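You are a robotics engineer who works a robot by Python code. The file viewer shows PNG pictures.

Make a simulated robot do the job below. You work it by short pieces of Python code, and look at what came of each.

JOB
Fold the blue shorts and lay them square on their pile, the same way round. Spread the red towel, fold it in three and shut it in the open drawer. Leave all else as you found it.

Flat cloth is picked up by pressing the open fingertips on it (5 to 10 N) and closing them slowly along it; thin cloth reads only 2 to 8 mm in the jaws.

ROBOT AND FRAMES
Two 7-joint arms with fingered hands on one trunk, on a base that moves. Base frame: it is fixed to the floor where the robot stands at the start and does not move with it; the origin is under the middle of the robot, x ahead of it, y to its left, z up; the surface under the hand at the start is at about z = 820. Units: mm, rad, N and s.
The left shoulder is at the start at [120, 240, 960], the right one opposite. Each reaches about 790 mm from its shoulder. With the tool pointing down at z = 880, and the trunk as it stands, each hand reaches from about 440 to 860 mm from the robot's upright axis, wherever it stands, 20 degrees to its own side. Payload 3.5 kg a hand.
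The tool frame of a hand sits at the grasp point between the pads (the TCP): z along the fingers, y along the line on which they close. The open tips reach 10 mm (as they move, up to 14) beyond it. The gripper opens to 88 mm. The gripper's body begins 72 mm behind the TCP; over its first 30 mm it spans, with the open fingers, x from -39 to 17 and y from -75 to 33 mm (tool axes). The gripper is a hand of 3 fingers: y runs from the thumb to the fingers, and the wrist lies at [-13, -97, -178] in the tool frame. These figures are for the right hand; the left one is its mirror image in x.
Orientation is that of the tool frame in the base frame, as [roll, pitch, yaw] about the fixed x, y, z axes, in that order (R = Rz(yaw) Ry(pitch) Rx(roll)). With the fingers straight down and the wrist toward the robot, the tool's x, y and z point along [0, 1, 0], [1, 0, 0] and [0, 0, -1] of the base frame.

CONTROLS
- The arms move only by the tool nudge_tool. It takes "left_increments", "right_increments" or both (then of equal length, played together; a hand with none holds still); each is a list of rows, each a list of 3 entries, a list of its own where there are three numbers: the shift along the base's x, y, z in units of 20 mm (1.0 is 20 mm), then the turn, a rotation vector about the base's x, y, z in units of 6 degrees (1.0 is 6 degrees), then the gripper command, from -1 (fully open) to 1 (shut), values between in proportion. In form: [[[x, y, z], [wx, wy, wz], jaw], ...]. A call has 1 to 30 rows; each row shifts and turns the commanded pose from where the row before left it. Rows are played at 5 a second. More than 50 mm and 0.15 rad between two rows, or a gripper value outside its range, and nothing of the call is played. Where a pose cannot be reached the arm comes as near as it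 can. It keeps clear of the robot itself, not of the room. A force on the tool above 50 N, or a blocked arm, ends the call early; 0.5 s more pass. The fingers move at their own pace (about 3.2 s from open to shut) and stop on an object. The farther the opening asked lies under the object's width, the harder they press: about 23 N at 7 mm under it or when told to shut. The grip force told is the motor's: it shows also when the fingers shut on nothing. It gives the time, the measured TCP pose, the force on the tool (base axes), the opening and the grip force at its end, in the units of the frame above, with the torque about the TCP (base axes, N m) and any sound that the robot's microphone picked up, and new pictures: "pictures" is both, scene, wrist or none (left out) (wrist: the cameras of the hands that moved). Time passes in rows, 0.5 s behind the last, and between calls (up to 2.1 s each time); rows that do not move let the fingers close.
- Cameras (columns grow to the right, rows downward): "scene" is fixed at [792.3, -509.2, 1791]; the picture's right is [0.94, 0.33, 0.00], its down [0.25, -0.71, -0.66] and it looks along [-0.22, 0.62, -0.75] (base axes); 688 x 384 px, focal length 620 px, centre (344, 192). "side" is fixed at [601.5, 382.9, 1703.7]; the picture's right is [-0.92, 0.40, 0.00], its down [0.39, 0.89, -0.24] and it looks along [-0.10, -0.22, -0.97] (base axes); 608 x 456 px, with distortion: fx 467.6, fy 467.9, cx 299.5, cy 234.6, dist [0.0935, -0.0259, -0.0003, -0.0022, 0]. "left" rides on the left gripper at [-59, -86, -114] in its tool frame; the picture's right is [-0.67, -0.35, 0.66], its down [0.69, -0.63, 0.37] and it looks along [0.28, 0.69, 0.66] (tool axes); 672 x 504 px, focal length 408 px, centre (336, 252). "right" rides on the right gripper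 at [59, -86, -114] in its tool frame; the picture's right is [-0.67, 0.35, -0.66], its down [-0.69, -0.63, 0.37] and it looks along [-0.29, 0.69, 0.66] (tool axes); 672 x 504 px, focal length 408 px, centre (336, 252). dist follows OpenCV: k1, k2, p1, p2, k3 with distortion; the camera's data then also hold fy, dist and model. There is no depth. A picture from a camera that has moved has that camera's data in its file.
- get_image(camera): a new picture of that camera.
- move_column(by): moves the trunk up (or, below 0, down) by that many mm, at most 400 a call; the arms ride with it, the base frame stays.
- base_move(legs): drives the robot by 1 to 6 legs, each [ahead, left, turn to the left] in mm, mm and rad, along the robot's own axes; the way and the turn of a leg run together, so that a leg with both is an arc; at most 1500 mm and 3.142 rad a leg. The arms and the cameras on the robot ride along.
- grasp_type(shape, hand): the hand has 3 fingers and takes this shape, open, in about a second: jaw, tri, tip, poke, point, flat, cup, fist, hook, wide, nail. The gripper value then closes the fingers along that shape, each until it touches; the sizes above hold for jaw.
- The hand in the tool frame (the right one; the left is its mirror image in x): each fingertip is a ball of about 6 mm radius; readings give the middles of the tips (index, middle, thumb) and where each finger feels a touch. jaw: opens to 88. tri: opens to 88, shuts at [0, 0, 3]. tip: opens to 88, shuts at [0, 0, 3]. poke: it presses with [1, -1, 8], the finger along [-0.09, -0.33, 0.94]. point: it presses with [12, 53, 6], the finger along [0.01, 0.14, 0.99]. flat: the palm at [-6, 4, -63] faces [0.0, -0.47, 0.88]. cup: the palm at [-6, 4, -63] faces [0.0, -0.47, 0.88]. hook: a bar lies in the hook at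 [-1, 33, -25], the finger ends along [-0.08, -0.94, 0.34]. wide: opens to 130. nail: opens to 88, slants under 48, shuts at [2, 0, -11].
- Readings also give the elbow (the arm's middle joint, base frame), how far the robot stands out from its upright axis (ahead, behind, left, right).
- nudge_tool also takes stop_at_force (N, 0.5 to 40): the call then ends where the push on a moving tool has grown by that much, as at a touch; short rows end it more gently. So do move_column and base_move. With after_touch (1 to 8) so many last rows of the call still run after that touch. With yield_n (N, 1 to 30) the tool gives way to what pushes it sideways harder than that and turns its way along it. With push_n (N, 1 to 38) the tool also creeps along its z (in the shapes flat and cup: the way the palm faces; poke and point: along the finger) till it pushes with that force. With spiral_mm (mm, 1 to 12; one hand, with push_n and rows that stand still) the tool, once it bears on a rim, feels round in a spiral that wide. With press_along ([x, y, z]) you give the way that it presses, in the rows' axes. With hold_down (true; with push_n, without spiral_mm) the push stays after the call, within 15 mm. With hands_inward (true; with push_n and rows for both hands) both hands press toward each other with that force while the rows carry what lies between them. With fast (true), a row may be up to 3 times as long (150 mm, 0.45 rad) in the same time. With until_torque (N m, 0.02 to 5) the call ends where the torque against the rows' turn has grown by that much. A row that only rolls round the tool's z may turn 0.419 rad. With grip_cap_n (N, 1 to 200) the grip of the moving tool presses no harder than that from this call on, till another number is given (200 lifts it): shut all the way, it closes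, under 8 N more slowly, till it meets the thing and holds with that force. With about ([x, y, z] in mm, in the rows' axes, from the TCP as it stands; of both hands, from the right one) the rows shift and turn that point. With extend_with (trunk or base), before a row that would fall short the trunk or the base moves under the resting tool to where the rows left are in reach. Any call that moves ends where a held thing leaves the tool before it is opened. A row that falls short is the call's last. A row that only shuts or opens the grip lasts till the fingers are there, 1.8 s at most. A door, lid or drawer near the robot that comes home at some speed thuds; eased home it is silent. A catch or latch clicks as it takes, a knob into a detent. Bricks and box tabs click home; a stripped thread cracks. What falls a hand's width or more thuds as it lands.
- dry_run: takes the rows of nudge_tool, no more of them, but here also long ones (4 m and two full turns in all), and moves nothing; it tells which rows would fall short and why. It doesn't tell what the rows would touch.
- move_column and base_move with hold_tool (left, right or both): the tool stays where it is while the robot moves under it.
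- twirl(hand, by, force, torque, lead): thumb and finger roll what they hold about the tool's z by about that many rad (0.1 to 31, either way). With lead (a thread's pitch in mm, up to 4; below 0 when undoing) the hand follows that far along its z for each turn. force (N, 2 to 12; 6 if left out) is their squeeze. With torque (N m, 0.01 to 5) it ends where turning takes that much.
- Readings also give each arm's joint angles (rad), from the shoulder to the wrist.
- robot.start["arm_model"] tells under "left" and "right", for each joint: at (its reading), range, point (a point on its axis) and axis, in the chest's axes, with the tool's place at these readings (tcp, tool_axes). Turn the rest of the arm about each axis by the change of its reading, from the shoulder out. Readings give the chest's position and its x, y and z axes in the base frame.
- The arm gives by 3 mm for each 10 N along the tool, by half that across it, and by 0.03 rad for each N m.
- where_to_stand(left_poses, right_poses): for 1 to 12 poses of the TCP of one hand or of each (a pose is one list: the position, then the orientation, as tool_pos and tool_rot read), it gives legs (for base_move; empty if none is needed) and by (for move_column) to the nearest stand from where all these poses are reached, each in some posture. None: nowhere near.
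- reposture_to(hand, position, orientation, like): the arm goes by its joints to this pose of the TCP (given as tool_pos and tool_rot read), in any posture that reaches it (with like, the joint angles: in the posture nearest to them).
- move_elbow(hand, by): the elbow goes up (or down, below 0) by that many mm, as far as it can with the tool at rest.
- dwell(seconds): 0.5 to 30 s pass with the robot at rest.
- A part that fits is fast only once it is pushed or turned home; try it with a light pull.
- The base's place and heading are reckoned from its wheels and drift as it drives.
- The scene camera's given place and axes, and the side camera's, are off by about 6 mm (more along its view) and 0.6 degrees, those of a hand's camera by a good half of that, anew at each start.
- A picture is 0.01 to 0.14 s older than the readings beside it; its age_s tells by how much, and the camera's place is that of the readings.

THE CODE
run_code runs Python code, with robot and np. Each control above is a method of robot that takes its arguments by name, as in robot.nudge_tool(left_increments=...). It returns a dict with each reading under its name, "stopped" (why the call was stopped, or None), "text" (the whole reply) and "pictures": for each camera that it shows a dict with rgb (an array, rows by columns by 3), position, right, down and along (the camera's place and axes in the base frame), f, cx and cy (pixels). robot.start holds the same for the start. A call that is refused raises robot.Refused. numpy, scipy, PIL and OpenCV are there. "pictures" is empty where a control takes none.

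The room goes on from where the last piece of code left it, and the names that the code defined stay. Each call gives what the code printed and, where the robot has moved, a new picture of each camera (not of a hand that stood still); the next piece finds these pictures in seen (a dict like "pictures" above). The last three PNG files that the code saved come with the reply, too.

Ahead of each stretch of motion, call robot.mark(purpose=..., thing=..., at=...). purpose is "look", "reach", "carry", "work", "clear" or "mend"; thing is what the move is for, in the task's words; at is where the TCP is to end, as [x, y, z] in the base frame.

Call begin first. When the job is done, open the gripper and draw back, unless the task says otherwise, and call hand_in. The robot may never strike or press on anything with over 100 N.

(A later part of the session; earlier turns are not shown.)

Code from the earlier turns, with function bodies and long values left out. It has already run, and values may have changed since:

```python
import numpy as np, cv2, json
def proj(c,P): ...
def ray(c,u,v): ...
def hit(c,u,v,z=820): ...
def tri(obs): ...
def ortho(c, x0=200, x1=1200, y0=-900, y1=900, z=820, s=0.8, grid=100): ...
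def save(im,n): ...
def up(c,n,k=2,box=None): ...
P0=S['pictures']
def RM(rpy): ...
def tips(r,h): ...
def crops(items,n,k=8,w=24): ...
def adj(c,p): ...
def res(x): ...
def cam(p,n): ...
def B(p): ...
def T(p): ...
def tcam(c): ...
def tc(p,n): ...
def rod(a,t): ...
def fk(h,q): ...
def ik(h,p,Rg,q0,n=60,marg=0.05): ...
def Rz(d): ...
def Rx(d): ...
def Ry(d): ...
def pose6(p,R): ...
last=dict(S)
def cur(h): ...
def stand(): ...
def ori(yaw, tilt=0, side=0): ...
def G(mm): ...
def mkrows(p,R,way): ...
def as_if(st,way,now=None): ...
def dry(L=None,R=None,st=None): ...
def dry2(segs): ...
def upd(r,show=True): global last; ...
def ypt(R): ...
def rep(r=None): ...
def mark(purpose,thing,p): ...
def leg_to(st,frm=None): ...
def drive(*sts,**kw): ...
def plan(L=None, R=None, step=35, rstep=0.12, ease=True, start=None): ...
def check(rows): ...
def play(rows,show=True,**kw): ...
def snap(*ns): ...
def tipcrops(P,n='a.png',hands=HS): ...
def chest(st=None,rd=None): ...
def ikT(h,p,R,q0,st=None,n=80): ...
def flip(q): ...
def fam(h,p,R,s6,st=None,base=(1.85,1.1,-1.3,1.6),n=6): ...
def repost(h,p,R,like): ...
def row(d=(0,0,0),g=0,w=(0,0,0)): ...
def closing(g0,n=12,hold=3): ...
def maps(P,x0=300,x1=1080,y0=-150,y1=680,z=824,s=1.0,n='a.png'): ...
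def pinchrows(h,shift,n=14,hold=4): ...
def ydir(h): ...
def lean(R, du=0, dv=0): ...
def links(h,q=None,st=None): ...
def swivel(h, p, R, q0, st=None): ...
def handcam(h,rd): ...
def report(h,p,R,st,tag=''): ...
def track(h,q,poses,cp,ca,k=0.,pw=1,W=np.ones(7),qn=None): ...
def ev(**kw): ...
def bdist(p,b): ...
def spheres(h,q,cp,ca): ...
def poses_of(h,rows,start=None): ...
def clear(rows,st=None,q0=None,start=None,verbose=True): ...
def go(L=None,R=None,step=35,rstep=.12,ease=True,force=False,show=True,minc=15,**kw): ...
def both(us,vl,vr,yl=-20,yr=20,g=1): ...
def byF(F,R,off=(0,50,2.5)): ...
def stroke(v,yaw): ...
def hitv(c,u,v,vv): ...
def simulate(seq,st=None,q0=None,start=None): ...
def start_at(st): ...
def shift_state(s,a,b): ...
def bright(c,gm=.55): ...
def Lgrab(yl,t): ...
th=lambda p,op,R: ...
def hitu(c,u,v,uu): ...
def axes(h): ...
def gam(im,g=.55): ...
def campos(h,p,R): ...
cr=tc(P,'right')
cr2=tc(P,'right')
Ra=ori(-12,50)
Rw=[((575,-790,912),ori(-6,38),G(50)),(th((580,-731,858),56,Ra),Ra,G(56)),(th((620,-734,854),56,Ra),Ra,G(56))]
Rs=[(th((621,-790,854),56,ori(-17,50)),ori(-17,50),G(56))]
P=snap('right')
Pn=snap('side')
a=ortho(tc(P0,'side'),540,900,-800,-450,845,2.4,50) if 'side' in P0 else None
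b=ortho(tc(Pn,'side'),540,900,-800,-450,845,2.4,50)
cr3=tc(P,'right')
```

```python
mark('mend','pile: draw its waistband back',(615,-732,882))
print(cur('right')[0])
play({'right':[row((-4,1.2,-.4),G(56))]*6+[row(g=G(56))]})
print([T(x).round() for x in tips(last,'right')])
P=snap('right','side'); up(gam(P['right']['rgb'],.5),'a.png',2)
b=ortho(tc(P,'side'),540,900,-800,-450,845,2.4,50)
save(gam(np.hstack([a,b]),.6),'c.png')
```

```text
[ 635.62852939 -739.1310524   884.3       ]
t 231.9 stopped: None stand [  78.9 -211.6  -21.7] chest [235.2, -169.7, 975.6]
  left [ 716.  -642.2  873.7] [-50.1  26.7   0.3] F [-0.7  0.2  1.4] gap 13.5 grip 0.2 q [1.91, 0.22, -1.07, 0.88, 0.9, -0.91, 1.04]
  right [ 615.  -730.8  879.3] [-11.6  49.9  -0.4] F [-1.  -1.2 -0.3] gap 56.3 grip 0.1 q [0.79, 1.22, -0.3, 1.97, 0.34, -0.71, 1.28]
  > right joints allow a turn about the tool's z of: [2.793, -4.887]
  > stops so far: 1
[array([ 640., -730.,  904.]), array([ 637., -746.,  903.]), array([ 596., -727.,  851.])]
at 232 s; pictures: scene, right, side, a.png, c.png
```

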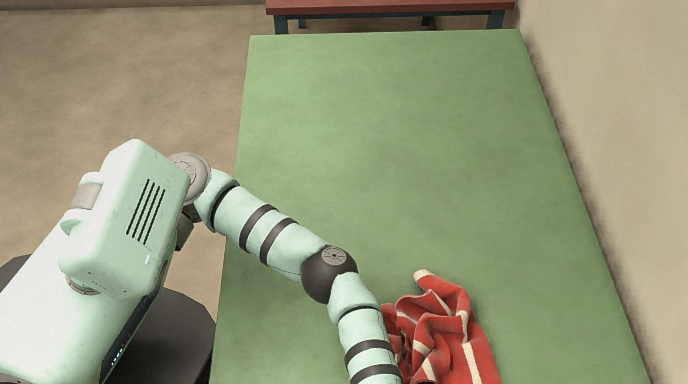

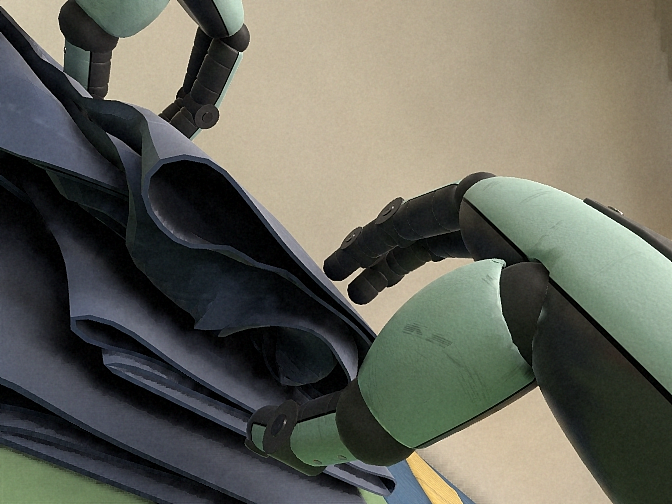

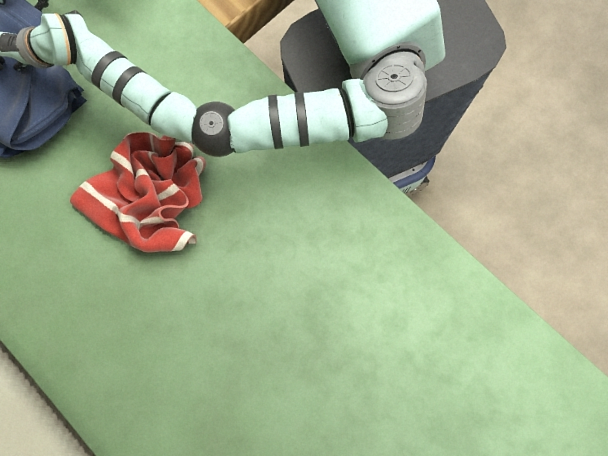

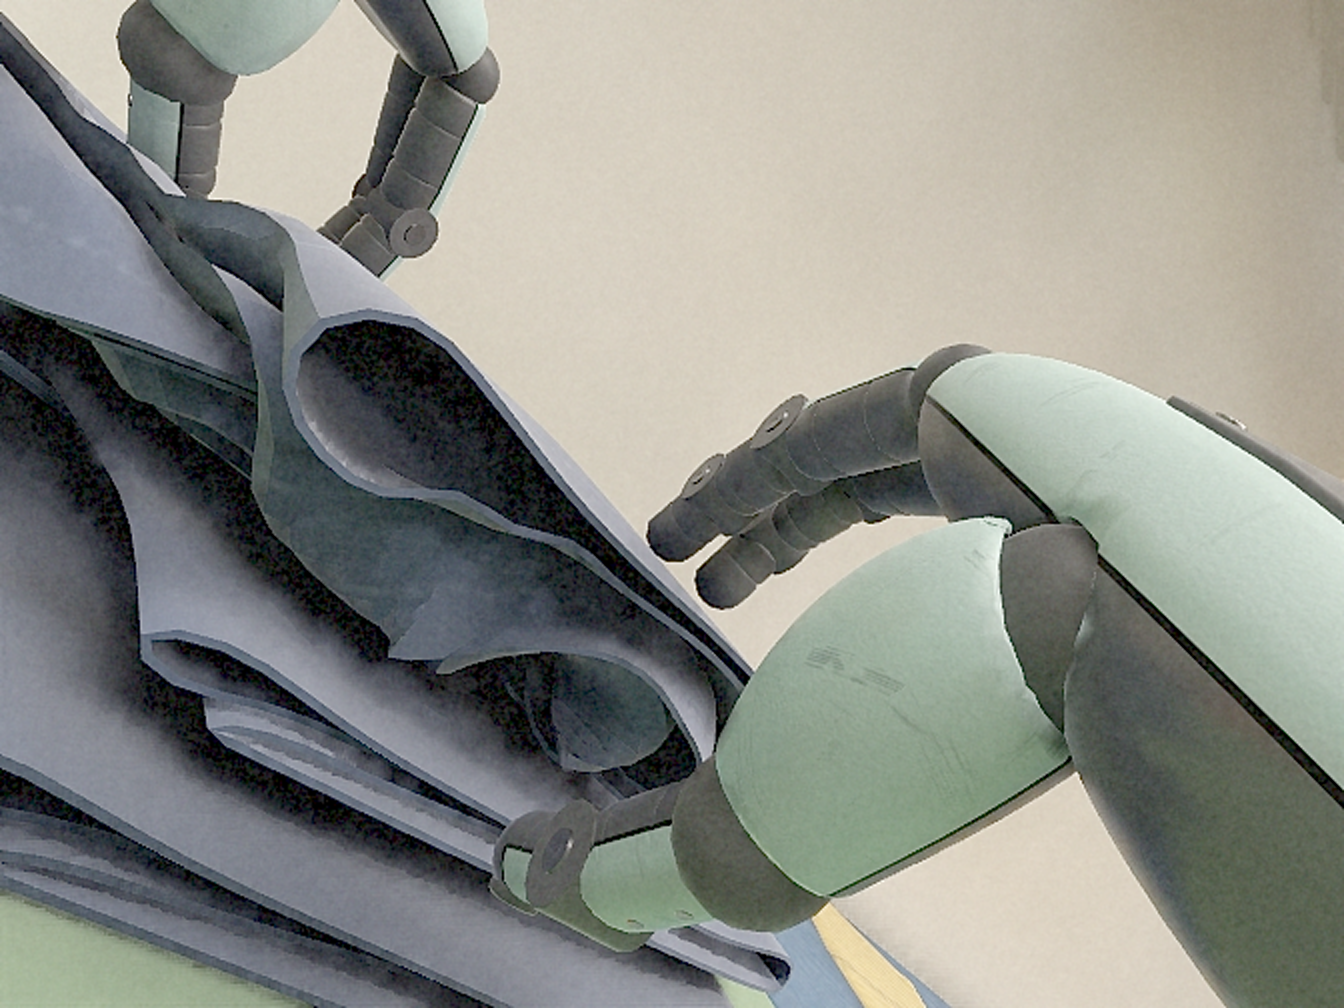

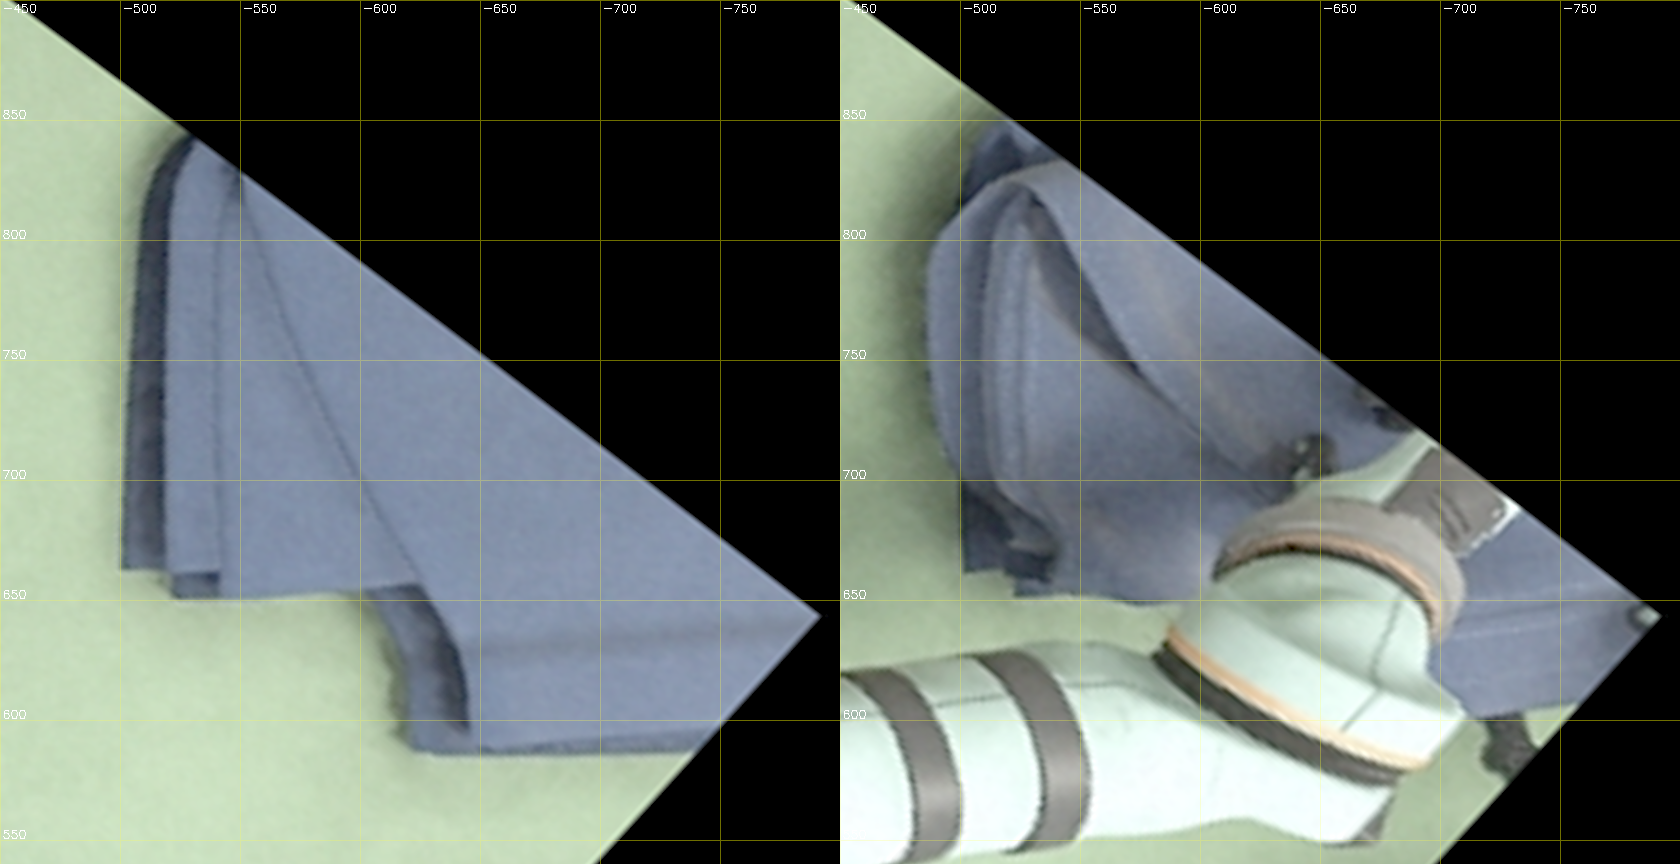

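```python
cr4=tc(P,'right')
print('lower pair bottom edge now',[hit(cr4,x/2,y/2,821).round() for x,y in ((0,893),(275,1005))])
print('lower pair bottom edge before',[hit(cr,x/3,y/3+20,821).round() for x,y in ((0,1075),(380,1290),(740,1448))])
print('lower pair top edge now',[hit(cr4,x/2,y/2,833).round() for x,y in ((0,762),(200,885),(480,1000))])
print('lower pair top edge before',[hit(cr,x/3,y/3+20,833).round() for x,y in ((0,928),(400,1155),(920,1445))])
for z in (836,840,844): print(z,'top pair: left corner',hit(cr4,145/2,645/2,z).round(),'before',hit(cr,165/3,855/3+20,z).round(),'right corner',hit(cr4,787/2,970/2,z).round(),'before',hit(cr,378,492,z).round())
print(tri([(cr4,145/2,645/2),(cr3,0,357)]),tri([(cr4,207/2,720/2),(cr3,40,405)]))
print('kink1',tri([(cr4,390/2,658/2),(cr3,201,355)]))
```

```text
lower pair bottom edge now [array([ 575., -668.,  821.]), array([ 576., -701.,  821.])]
lower pair bottom edge before [array([ 564., -655.,  821.]), array([ 559., -698.,  821.]), array([ 562., -753.,  821.])]
lower pair top edge now [array([ 574., -659.,  833.]), array([ 571., -681.,  833.]), array([ 575., -723.,  833.])]
lower pair top edge before [array([ 564., -646.,  833.]), array([ 563., -690.,  833.]), array([ 562., -777.,  833.])]
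836 top pair: left corner [ 605. -666.  836.] before [ 586. -654.  836.] right corner [ 651. -872.  836.] before [ 600. -860.  836.]
840 top pair: left corner [ 596. -664.  840.] before [ 578. -653.  840.] right corner [ 638. -854.  840.] before [ 591. -847.  840.]
844 top pair: left corner [ 586. -662.  844.] before [ 569. -652.  844.] right corner [ 625. -836.  844.] before [ 582. -834.  844.]
(array([ 603.14507258, -665.14088456,  837.03663206]), [np.float64(0.28004794072322164), np.float64(0.28004794072312705)]) (array([ 598.27671098, -676.57534485,  835.133857  ]), [np.float64(0.2379911737355315), np.float64(0.2379911737353277)])
kink1 (array([ 595.8476899 , -690.57997534,  859.46901512]), [np.float64(4.319994903807833), np.float64(4.319994903808068)])
at 232 s; pictures: none, as the robot has not moved
```

```python
Rb=ori(-20,46)
Rw=[(th((594,-760,868),56,ori(-14,49)),ori(-14,49),G(56)),(th((608,-832,874),56,ori(-19,47)),ori(-19,47),G(56)),(th((652,-838,870),56,Rb),Rb,G(56))]
simulate([('a',None,Rw)])
mark('mend','pile: draw its waistband back',th((615,-830,850),56,Rb))
go(R=Rw,step=18)
print([T(x).round() for x in tips(last,'right')])
P=snap('right'); up(gam(P['right']['rgb'],.5),'a.png',2)
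cr5=tc(P,'right');print(np.round(cr5['position']))
save(gam(ortho(cr5,520,800,-920,-640,843,3.5,20),.6),'c.png')
```

```text
a
  clr right (24, 'elbow', 'drawer', 0) elbow end [ 201. -772.  908.] q [1.15, 1.23, -0.53, 1.48, 0.56, -0.56, 1.06] margin 0.56 err 0
t 235.3 stopped: None stand [  78.9 -211.6  -21.7] chest [234.7, -169.7, 976.9]
  left [ 715.9 -642.5  873.5] [-50.3  26.7   0.3] F [-2.2 -0.   1.4] gap 13.6 grip 0.1 q [1.91, 0.22, -1.07, 0.88, 0.89, -0.91, 1.04]
  right [ 671.8 -845.3  896.7] [-20.   46.2   0.4] F [-1.   0.2 -0.6] gap 56.3 grip 0.1 q [1.13, 1.23, -0.52, 1.48, 0.55, -0.55, 1.07]
  > right joints allow a turn about the tool's z of: [2.618, -0.349]
  > stops so far: 1
[array([ 698., -849.,  919.]), array([ 692., -864.,  919.]), array([ 652., -838.,  869.])]
[ 558. -742.  913.]
at 235 s; pictures: scene, right, side, a.png, c.png
```

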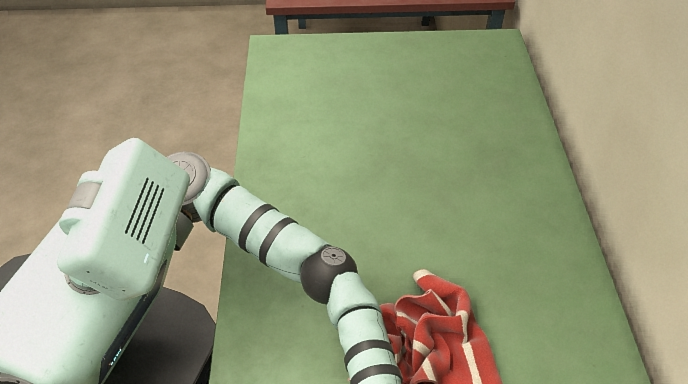

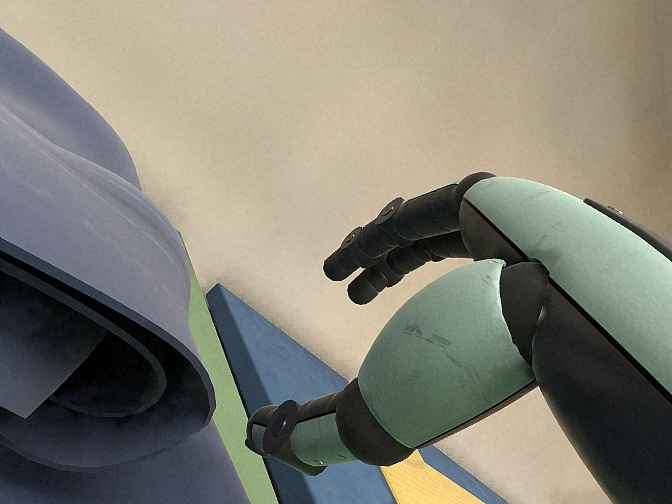

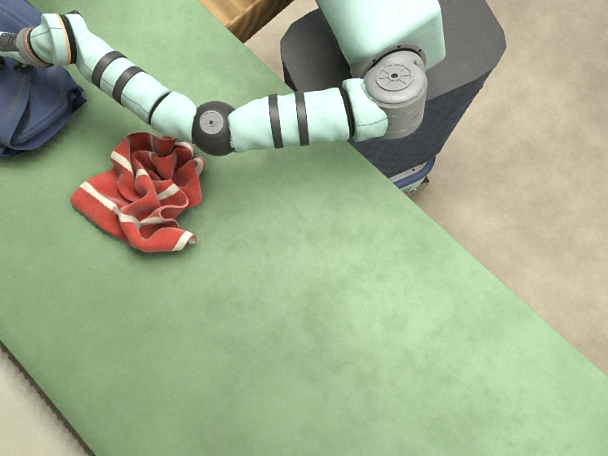

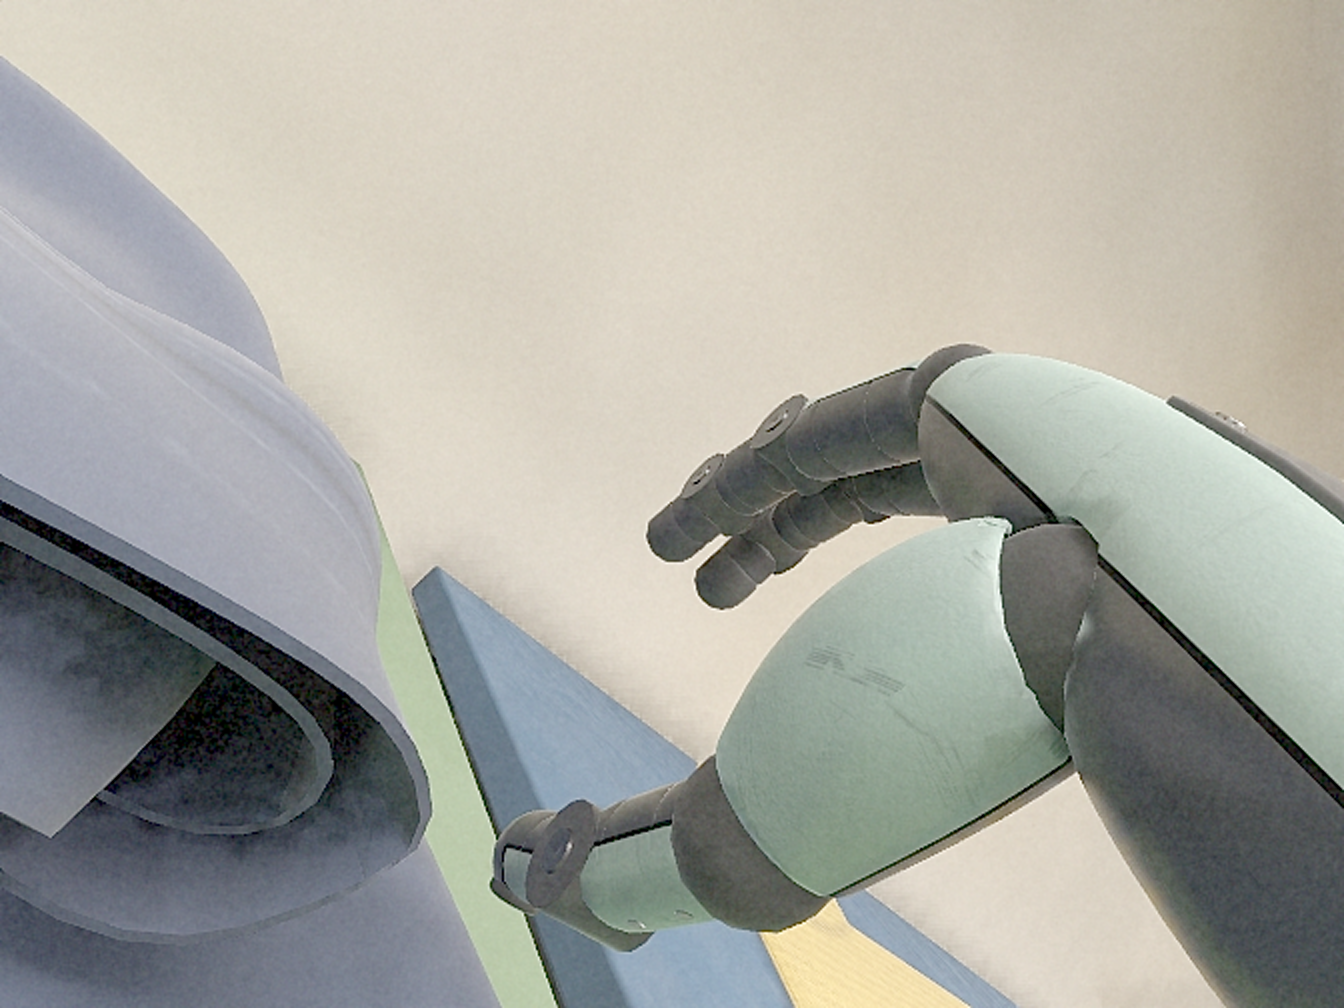

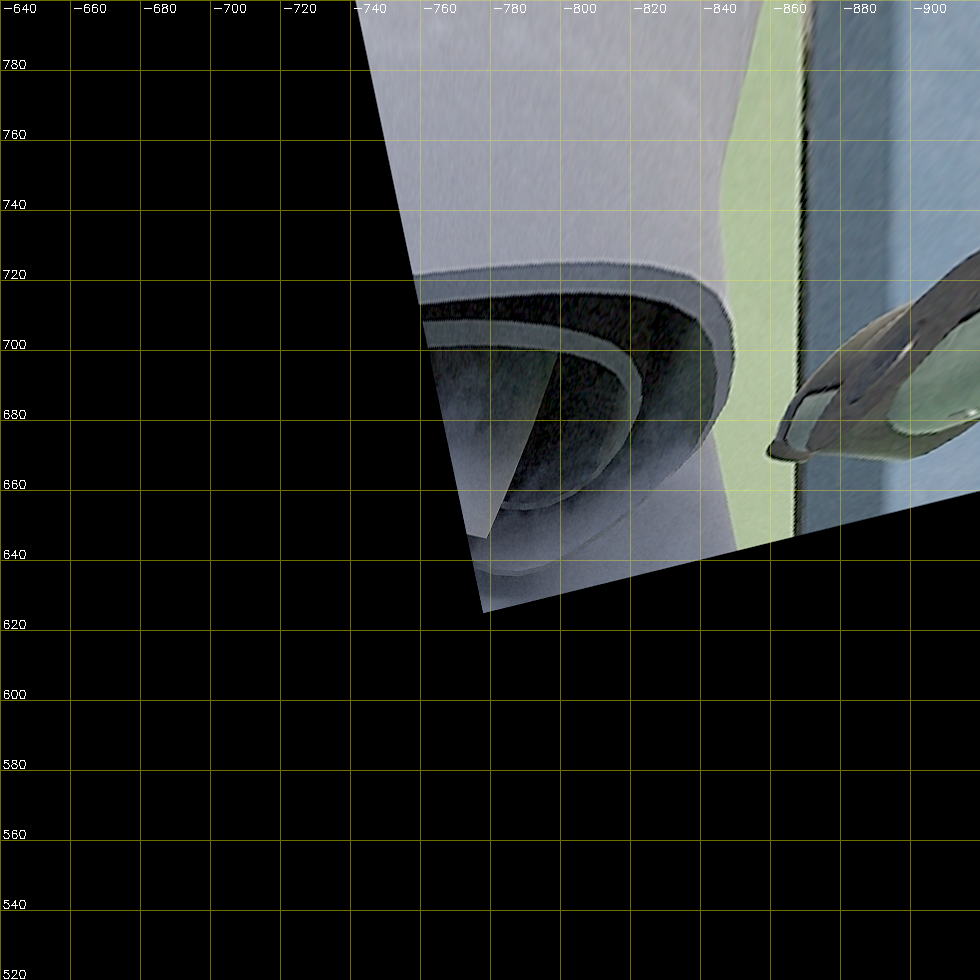

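```python
go(R=[(th((655,-826,859),56,Rb),Rb,G(56))],step=8,show=False)
r=play({'right':[row(g=G(56))]*5},push_n=4,press_along=[0,0,-1])
print([T(x).round() for x in tips(last,'right')])
r=play({'right':[row((-3.5,.4,0),G(56))]*11+[row(g=G(56))]},push_n=4,press_along=[0,0,-1])
print([T(x).round() for x in tips(last,'right')])
P=snap('right','side'); up(gam(P['right']['rgb'],.5),'a.png',2)
b=ortho(tc(P,'side'),540,900,-800,-450,845,2.4,50)
save(gam(np.hstack([a,b]),.6),'c.png')
```

```text
t 238.3 stopped: None stand [  78.9 -211.6  -21.7] chest [234.3, -169.6, 977.0]
  left [ 715.8 -642.4  873. ] [-50.3  26.8   0.3] F [-1.4 -0.6  0.4] gap 14.6 grip 0.1 q [1.91, 0.22, -1.07, 0.88, 0.89, -0.9, 1.04]
  right [ 674.3 -833.6  885.6] [-20.3  45.6   0.1] F [ 1.6 -0.7  6.4] gap 58.9 grip 0.1 q [1.11, 1.19, -0.5, 1.51, 0.51, -0.6, 1.1]
  > left_mean force: [-1.16, -1.13, 0.53]
  > right_mean force: [1.18, -0.49, 3.87]
  > right_touch: [-, -, [3.5, -37.2, 10.2]]
  > right joints allow a turn about the tool's z of: [2.618, -0.349]
  > stops so far: 1
[array([ 701., -837.,  908.]), array([ 695., -852.,  908.]), array([ 655., -827.,  860.])]
t 241.0 stopped: None stand [  78.9 -211.6  -21.7] chest [234.7, -169.8, 976.9]
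  left [ 715.8 -642.6  873.7] [-50.3  26.7   0.3] F [-2.4 -0.1  1.6] gap 13.1 grip 0.0 q [1.91, 0.22, -1.07, 0.88, 0.89, -0.91, 1.04]
  right [ 636.5 -829.4  876.3] [-20.3  45.7   0.1] F [ 0.7 -1.   0.3] gap 56.0 grip 0.0 q [0.94, 1.26, -0.39, 1.66, 0.47, -0.63, 1.18]
  > right joints allow a turn about the tool's z of: [2.967, -0.349]
  > stops so far: 1
[array([ 663., -833.,  899.]), array([ 657., -848.,  899.]), array([ 615., -821.,  850.])]
at 241 s; pictures: scene, right, side, a.png, c.png
```

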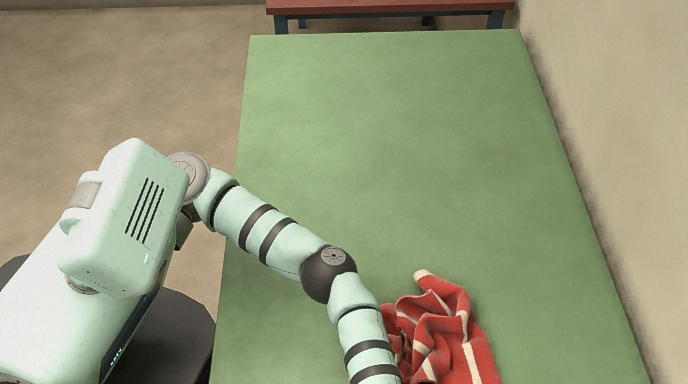

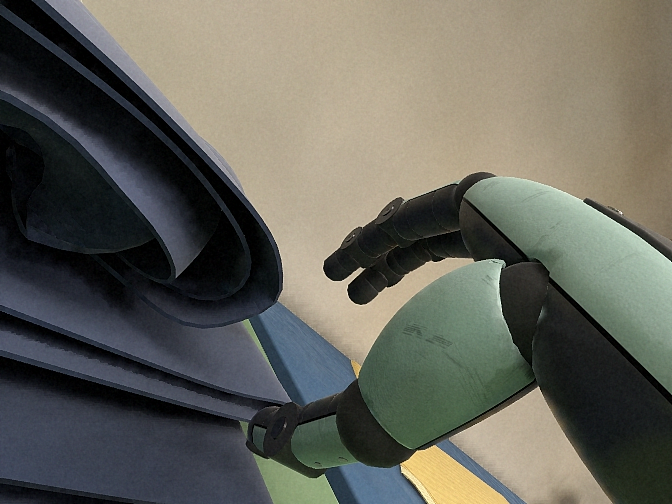

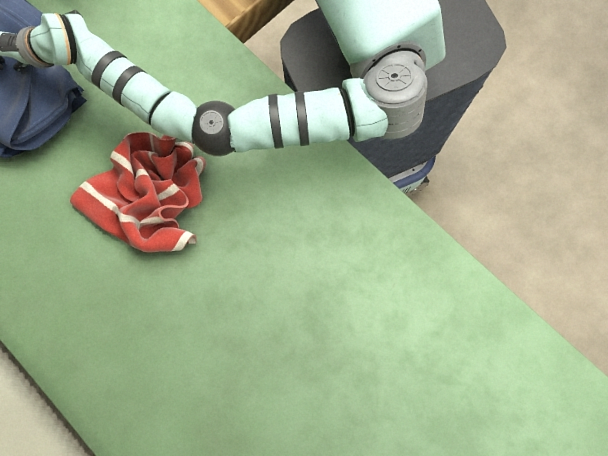

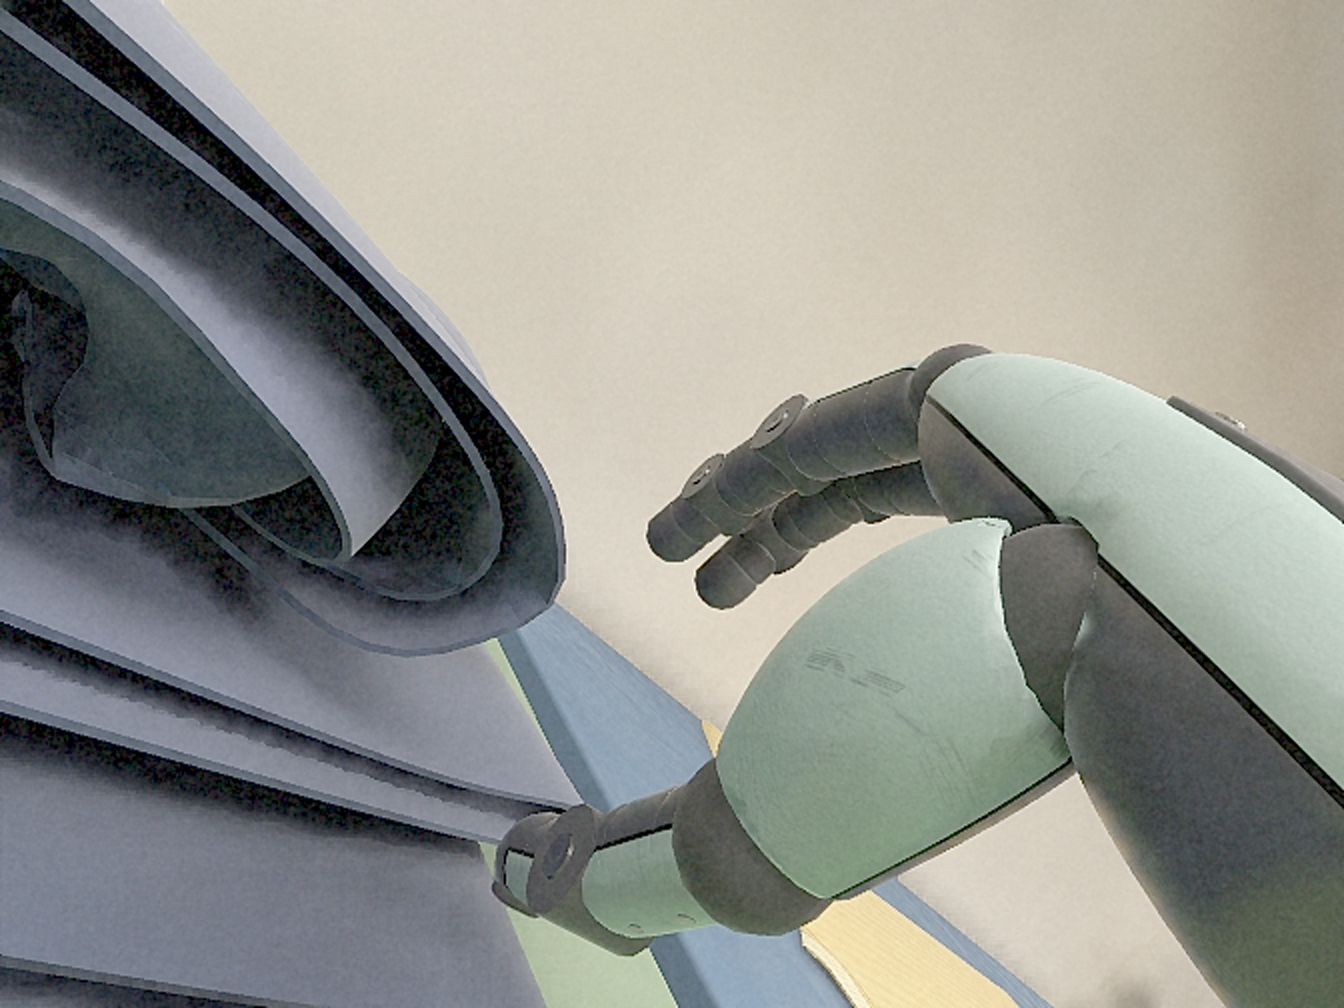

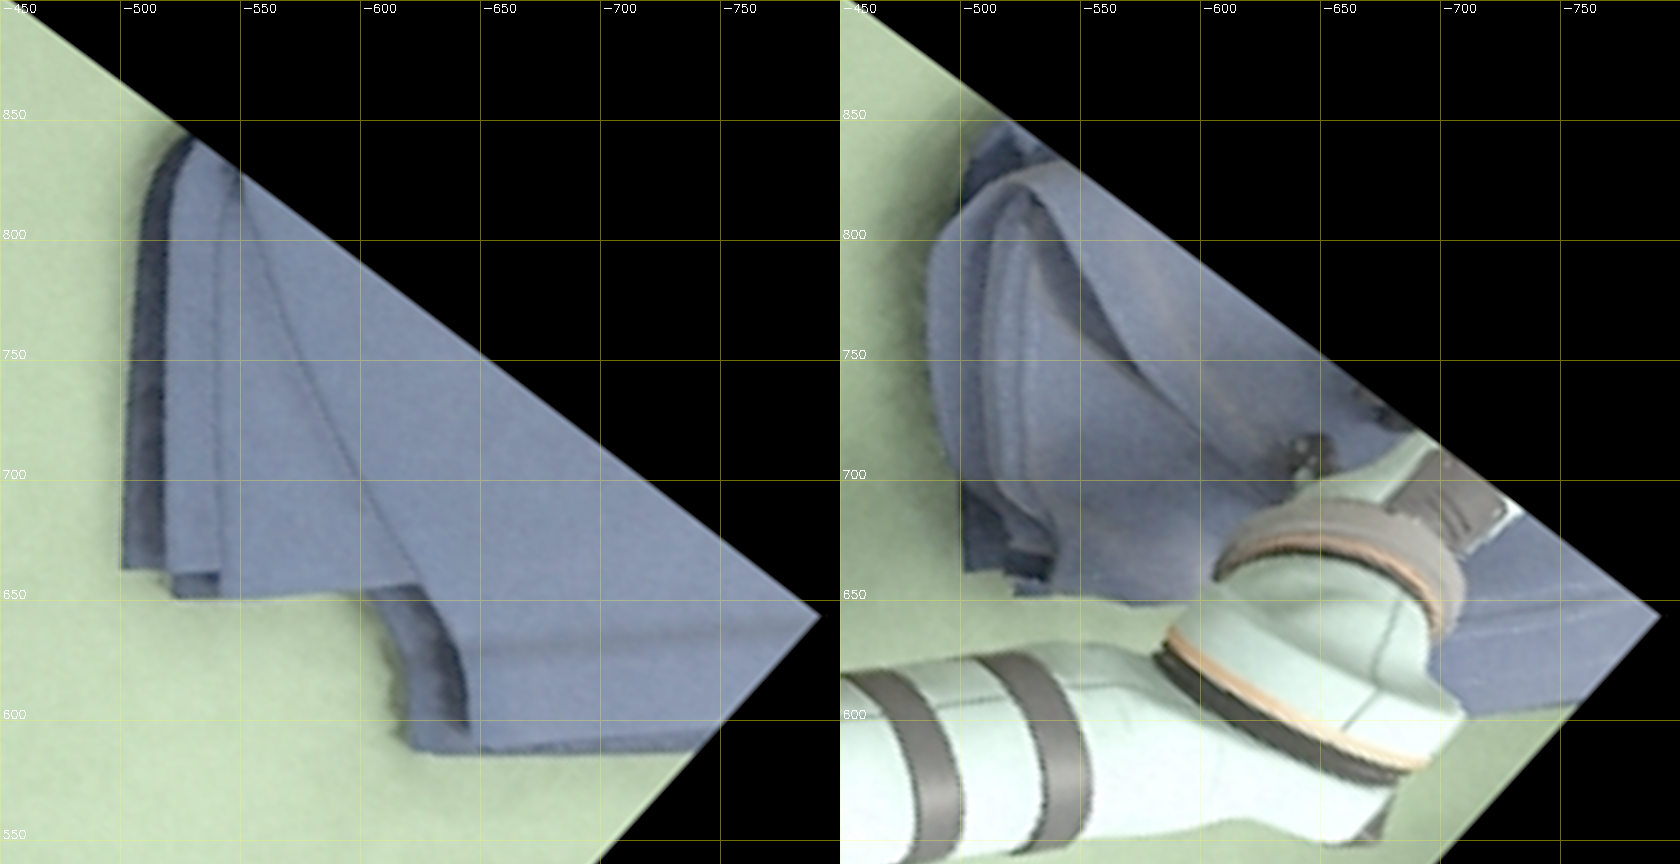

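```python
cr6=tc(P,'right')
print('lower pair top edge',[hit(cr6,x/2,y/2,833).round() for x,y in ((0,960),(260,1005))],'right edge',[hit(cr6,x/2,y/2,833).round() for x,y in ((482,848),(545,1000))])
print('top pair edge',[hit(cr6,x/2,y/2,850).round() for x,y in ((0,612),(300,735),(575,808))])
print(T(last['right_elbow']))
Rc=ori(-20,40)
Rw=[(th((604,-812,847),56,Rc),Rc,G(56))]
Rd=[(th((576,-806,842),56,Rc),Rc,G(56))]
simulate([('a',None,Rw),('b',None,Rd)])
```

```text
lower pair top edge [array([ 584., -756.,  833.]), array([ 586., -780.,  833.])] right edge [array([ 628., -827.,  833.]), array([ 599., -830.,  833.])]
top pair edge [array([ 600., -740.,  850.]), array([ 604., -771.,  850.]), array([ 622., -830.,  850.])]
[ 162.33098015 -774.49444987  893.        ]
a
  clr right (47, 'elbow', 'drawer', 0) elbow end [ 160. -780.  913.] q [0.99, 1.33, -0.47, 1.7, 0.64, -0.7, 1.15] margin 0.82 err 0
b
  clr right (52, 'cam', 'table', 2) elbow end [ 131. -783.  918.] q [0.86, 1.4, -0.39, 1.81, 0.6, -0.71, 1.24] margin 0.71 err 0
at 241 s; pictures: none, as the robot has not moved
```

```python
go(R=[(th((602,-810,846),56,Rc),Rc,G(56))],step=8,show=False)
r=play({'right':[row(g=G(56))]*5},push_n=7,press_along=[0,0,-1])
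print([T(x).round() for x in tips(last,'right')])
r=play({'right':[row((-3,.9,0),G(56))]*10+[row(g=G(56))]},push_n=7,press_along=[0,0,-1])
print([T(x).round() for x in tips(last,'right')])
P=snap('right','side'); up(gam(P['right']['rgb'],.5),'a.png',2)
b=ortho(tc(P,'side'),540,900,-800,-450,845,2.4,50)
save(gam(np.hstack([a,b]),.6),'c.png')
```

```text
t 243.8 stopped: None stand [  78.9 -211.6  -21.7] chest [233.5, -169.4, 977.1]
  left [ 715.4 -642.1  873.6] [-50.3  26.8   0.3] F [-1.3  0.1  0.7] gap 13.2 grip 0.1 q [1.91, 0.22, -1.07, 0.87, 0.89, -0.9, 1.03]
  right [ 622.9 -817.6  864. ] [-19.8  40.   -0.2] F [-2.1 -0.4  8.5] gap 53.7 grip 0.1 q [0.96, 1.33, -0.45, 1.72, 0.61, -0.7, 1.17]
  > left_mean force: [-1.52, -0.49, 0.9]
  > right_mean force: [-0.16, -0.86, 4.17]
  > right_touch: [-, -, [3.2, -36.6, 9.7]]
  > right joints allow a turn about the tool's z of: [2.793, -0.349]
  > stops so far: 1
[array([ 652., -822.,  884.]), array([ 646., -837.,  884.]), array([ 601., -809.,  842.])]
t 246.5 stopped: None stand [  78.9 -211.6  -21.7] chest [233.9, -169.3, 977.1]
  left [ 715.7 -642.   873.7] [-50.3  26.8   0.3] F [-1.  -0.6  0.3] gap 13.8 grip 0.0 q [1.91, 0.22, -1.07, 0.88, 0.89, -0.9, 1.04]
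  right [ 595.1 -808.9  850.1] [-19.8  40.3  -0.2] F [ 3.8 -2.6  8.5] gap 55.9 grip 0.1 q [0.79, 1.36, -0.35, 1.83, 0.53, -0.71, 1.26]
  > right_touch: [-, -, [4.1, -33.0, 9.1]]
  > right joints allow a turn about the tool's z of: [3.142, -0.349]
  > stops so far: 1
[array([ 624., -813.,  870.]), array([ 618., -828.,  870.]), array([ 574., -802.,  829.])]
at 247 s; pictures: scene, right, side, a.png, c.png
```

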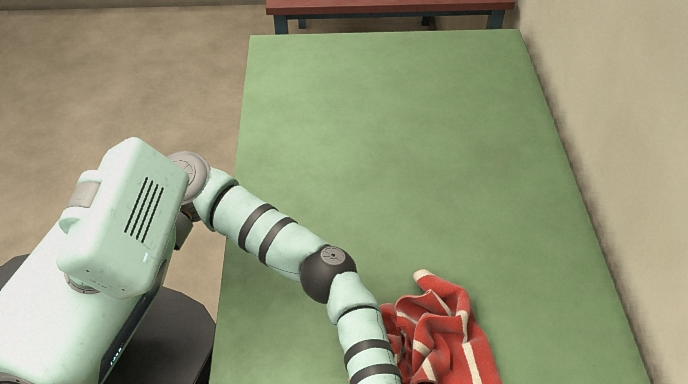

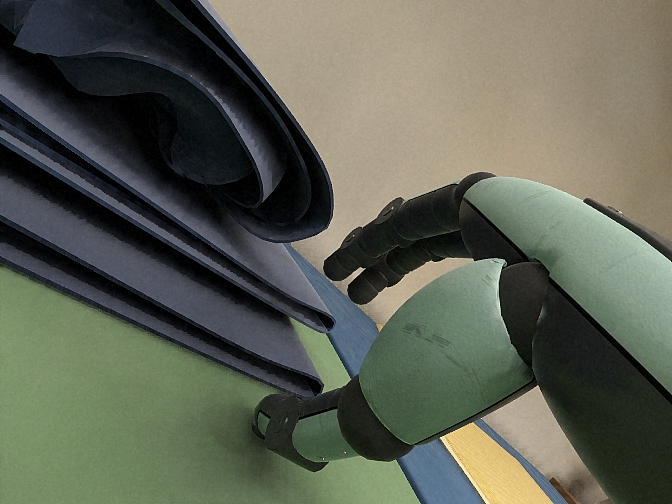

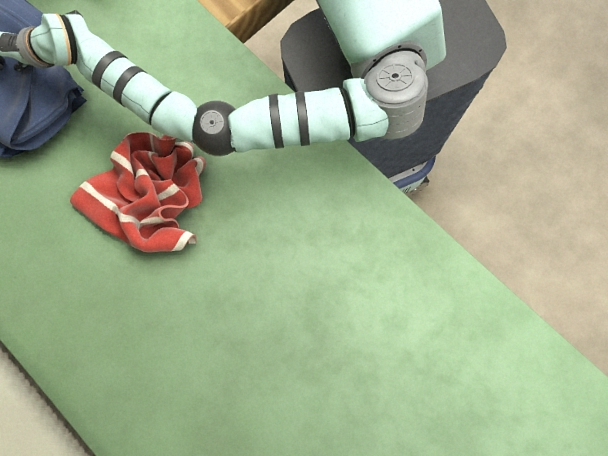

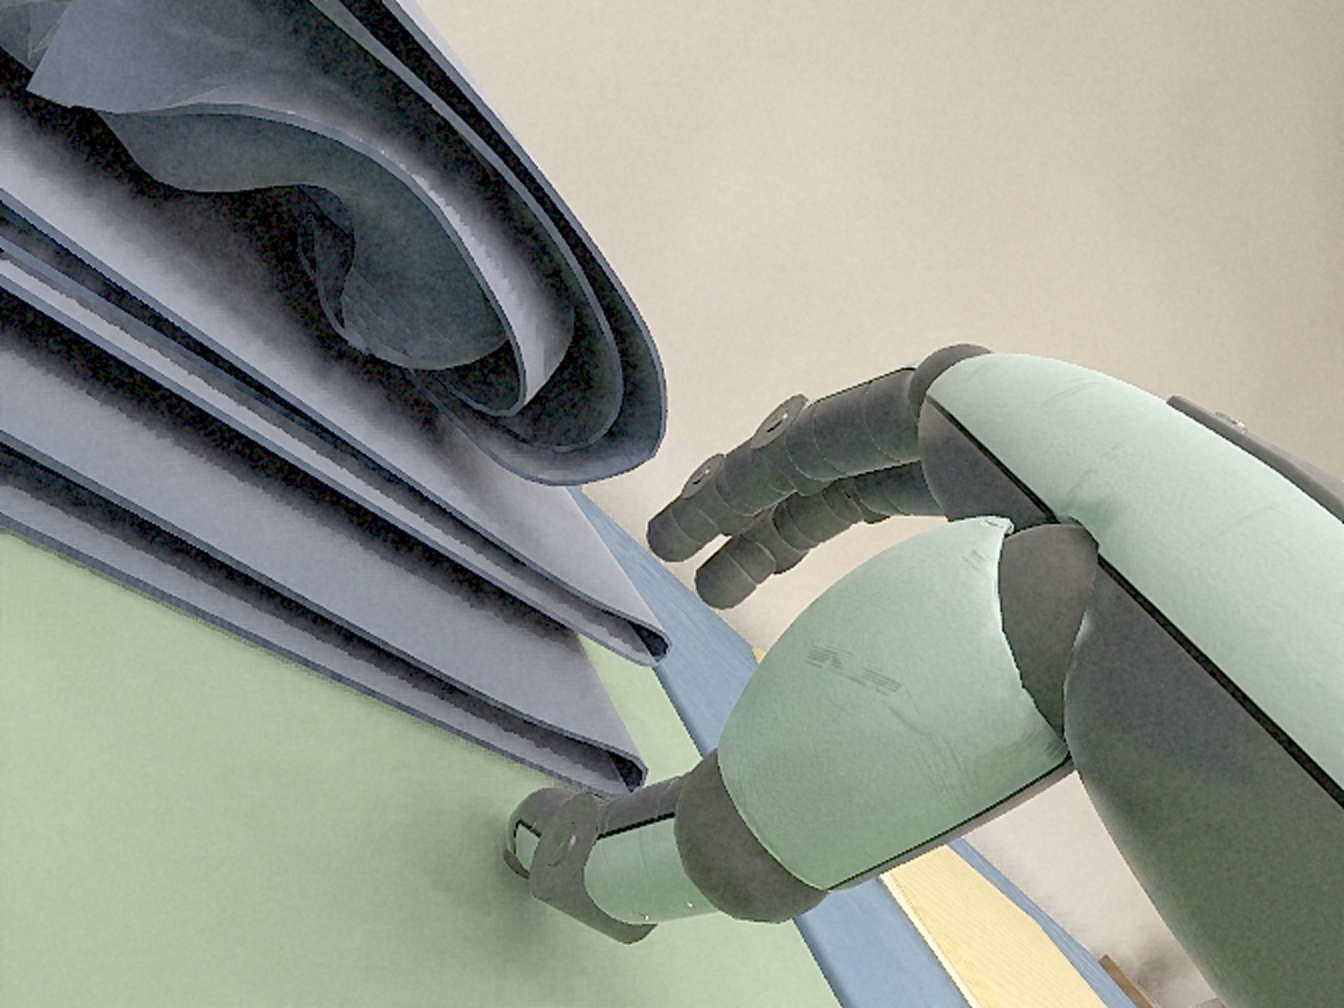

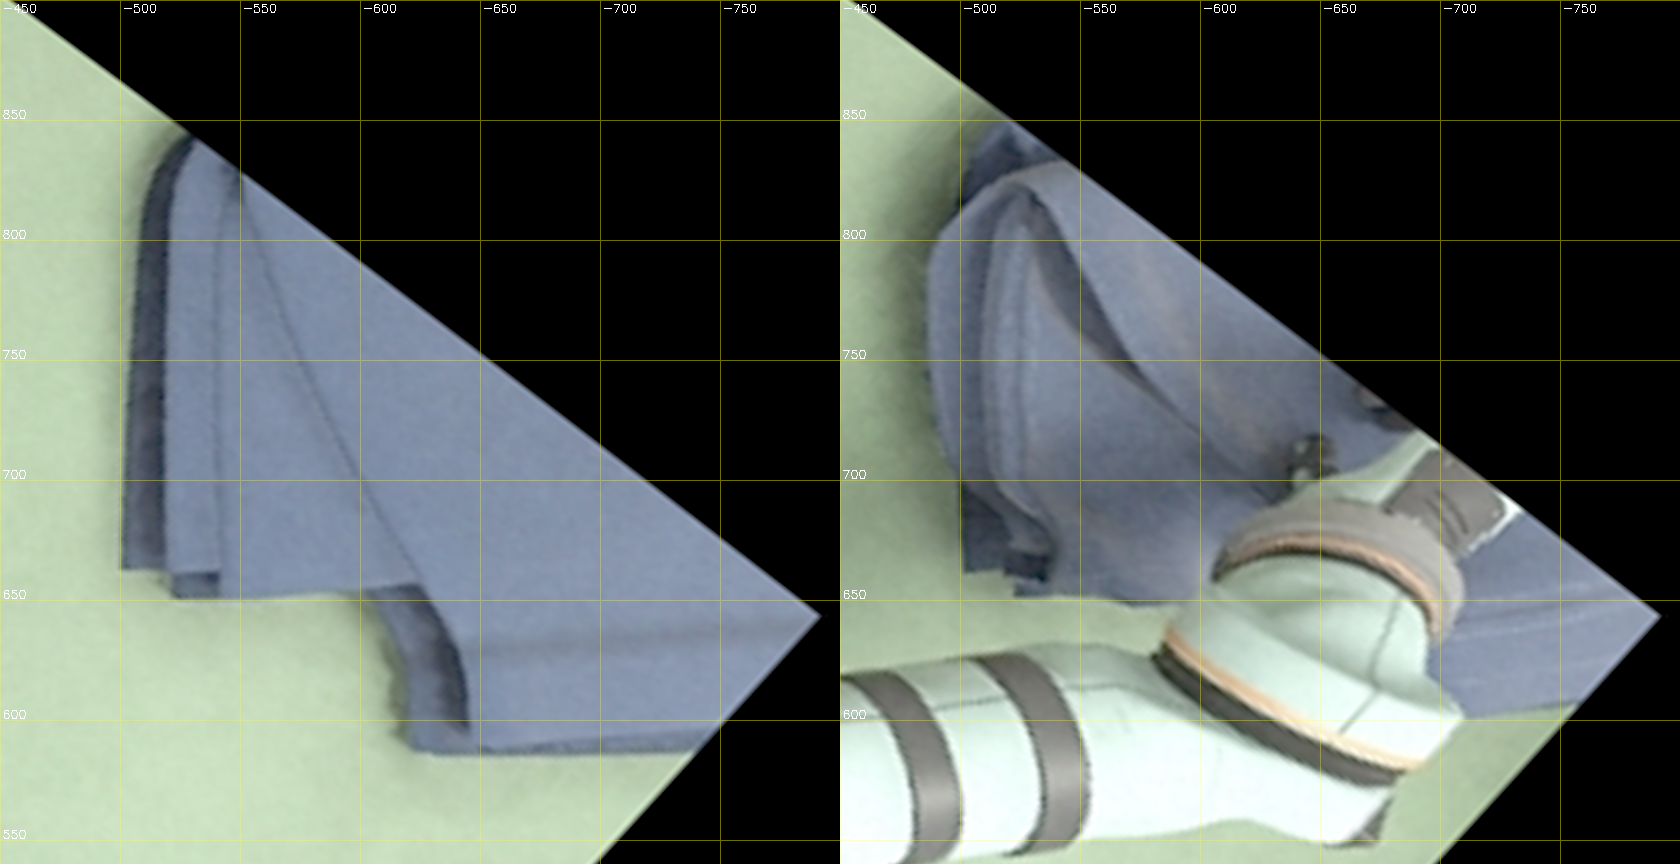

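```python
cr7=tc(P,'right')
for nm,p6,p7 in [('innermost corner',(55,470),(345,335)),('inner tube right',(350,555),(520,408)),('outer loop bottom',(410,655),(550,484)),('outer kink',(553,602),(655,457)),('tuck start',(190,510),(415,372)),('hole top',(18,295),(303,190))]:
    p,e=tri([(cr6,p6[0]/2,p6[1]/2),(cr7,p7[0]/2,p7[1]/2)]);print(nm,p.round(),np.round(e,1))
print(np.round(cr7['position']))
for uu in (605,615,625): print(uu,'arch roof',[hitu(cr7,x/2,y/2,uu).round().tolist() for x,y in ((110,113),(220,110),(330,140),(430,215),(490,300))],'kink',hitu(cr7,14,47,uu).round())
for z in (843,846,849): print(z,'top pair corner',hit(cr7,662/2,645/2,z).round(),'edge',[hit(cr7,x/2,y/2,z+4).round().tolist() for x,y in ((0,188),(200,340),(420,500))])
print('lower corner',hit(cr7,640/2,775/2,827).round(),'bottom edge',[hit(cr7,x/2,y/2,821).round().tolist() for x,y in ((0,530),(300,660),(610,793))])
```

```text
innermost corner [ 621. -739.  854.] [0.1 0.1]
inner tube right [ 619. -768.  865.] [0.3 0.3]
outer loop bottom [ 621. -784.  858.] [0.1 0.1]
outer kink [ 621. -796.  876.] [0.4 0.4]
tuck start [ 627. -752.  856.] [0.2 0.2]
hole top [ 636. -724.  864.] [2.3 2.3]
[ 484. -706.  881.]
605 arch roof [[605.0, -700.0, 859.0], [605.0, -707.0, 868.0], [605.0, -717.0, 875.0], [605.0, -732.0, 878.0], [605.0, -746.0, 875.0]] kink [ 605. -693.  855.]
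615 arch roof [[615.0, -699.0, 858.0], [615.0, -707.0, 867.0], [615.0, -718.0, 875.0], [615.0, -734.0, 877.0], [615.0, -749.0, 875.0]] kink [ 615. -692.  853.]
625 arch roof [[625.0, -699.0, 856.0], [625.0, -707.0, 866.0], [625.0, -719.0, 874.0], [625.0, -736.0, 877.0], [625.0, -752.0, 874.0]] kink [ 625. -691.  851.]
843 top pair corner [ 635. -849.  843.] edge [[596.0, -698.0, 847.0], [595.0, -721.0, 847.0], [597.0, -757.0, 847.0]]
846 top pair corner [ 623. -837.  846.] edge [[586.0, -699.0, 850.0], [585.0, -720.0, 850.0], [587.0, -752.0, 850.0]]
849 top pair corner [ 611. -826.  849.] edge [[576.0, -699.0, 853.0], [575.0, -719.0, 853.0], [576.0, -748.0, 853.0]]
lower corner [ 599. -838.  827.] bottom edge [[581.0, -719.0, 821.0], [586.0, -757.0, 821.0], [597.0, -833.0, 821.0]]
at 247 s; pictures: none, as the robot has not moved
```

```python
Ra=ori(-13,42)
Rw=[(th((573,-795,856),56,Rc),Rc,G(56)),(th((580,-735,868),56,Ra),Ra,G(56)),(th((598,-722,865),56,Ra),Ra,G(56))]
mark('work','blue shorts: unroll the waist corner',th((640,-850,863),56,Ra))
pl,Rl=cur('left')
go([(pl+[0,0,-.5*(i+1)],Rl,G(14)) for i in range(3)],Rw,step=16)
print([T(x).round() for x in tips(last,'right')])
P=snap('right'); c=tc(P,'right'); im=gam(P['right']['rgb'],.5).copy()
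for uu in (610,620,636):
    x,y=proj(c,(uu,-722,864))[0]; cv2.circle(im,(int(x),int(y)),int(408*7/np.linalg.norm(np.array(c['position'])-(uu,-722,864))),(255,0,0),1)
up(im,'a.png',2)
```

```text
t 248.9 stopped: None stand [  78.9 -211.6  -21.7] chest [234.5, -169.6, 977.0]
  left [ 715.9 -642.6  873.1] [-50.3  26.7   0.3] F [-1.   0.6  3.3] gap 13.6 grip 0.1 q [1.91, 0.22, -1.07, 0.87, 0.89, -0.9, 1.03]
  right [ 620.5 -727.6  886.3] [-12.9  41.5   0.1] F [ 0.7 -2.7 -0.4] gap 55.0 grip 0.1 q [0.95, 1.29, -0.41, 1.95, 0.63, -0.85, 1.23]
  > left joints allow a turn about the tool's z of: [0.349, -0.698]
  > right joints allow a turn about the tool's z of: [2.618, -0.524]
  > stops so far: 1
[array([ 649., -728.,  907.]), array([ 645., -744.,  907.]), array([ 597., -722.,  862.])]
at 249 s; pictures: scene, right, side, a.png
```

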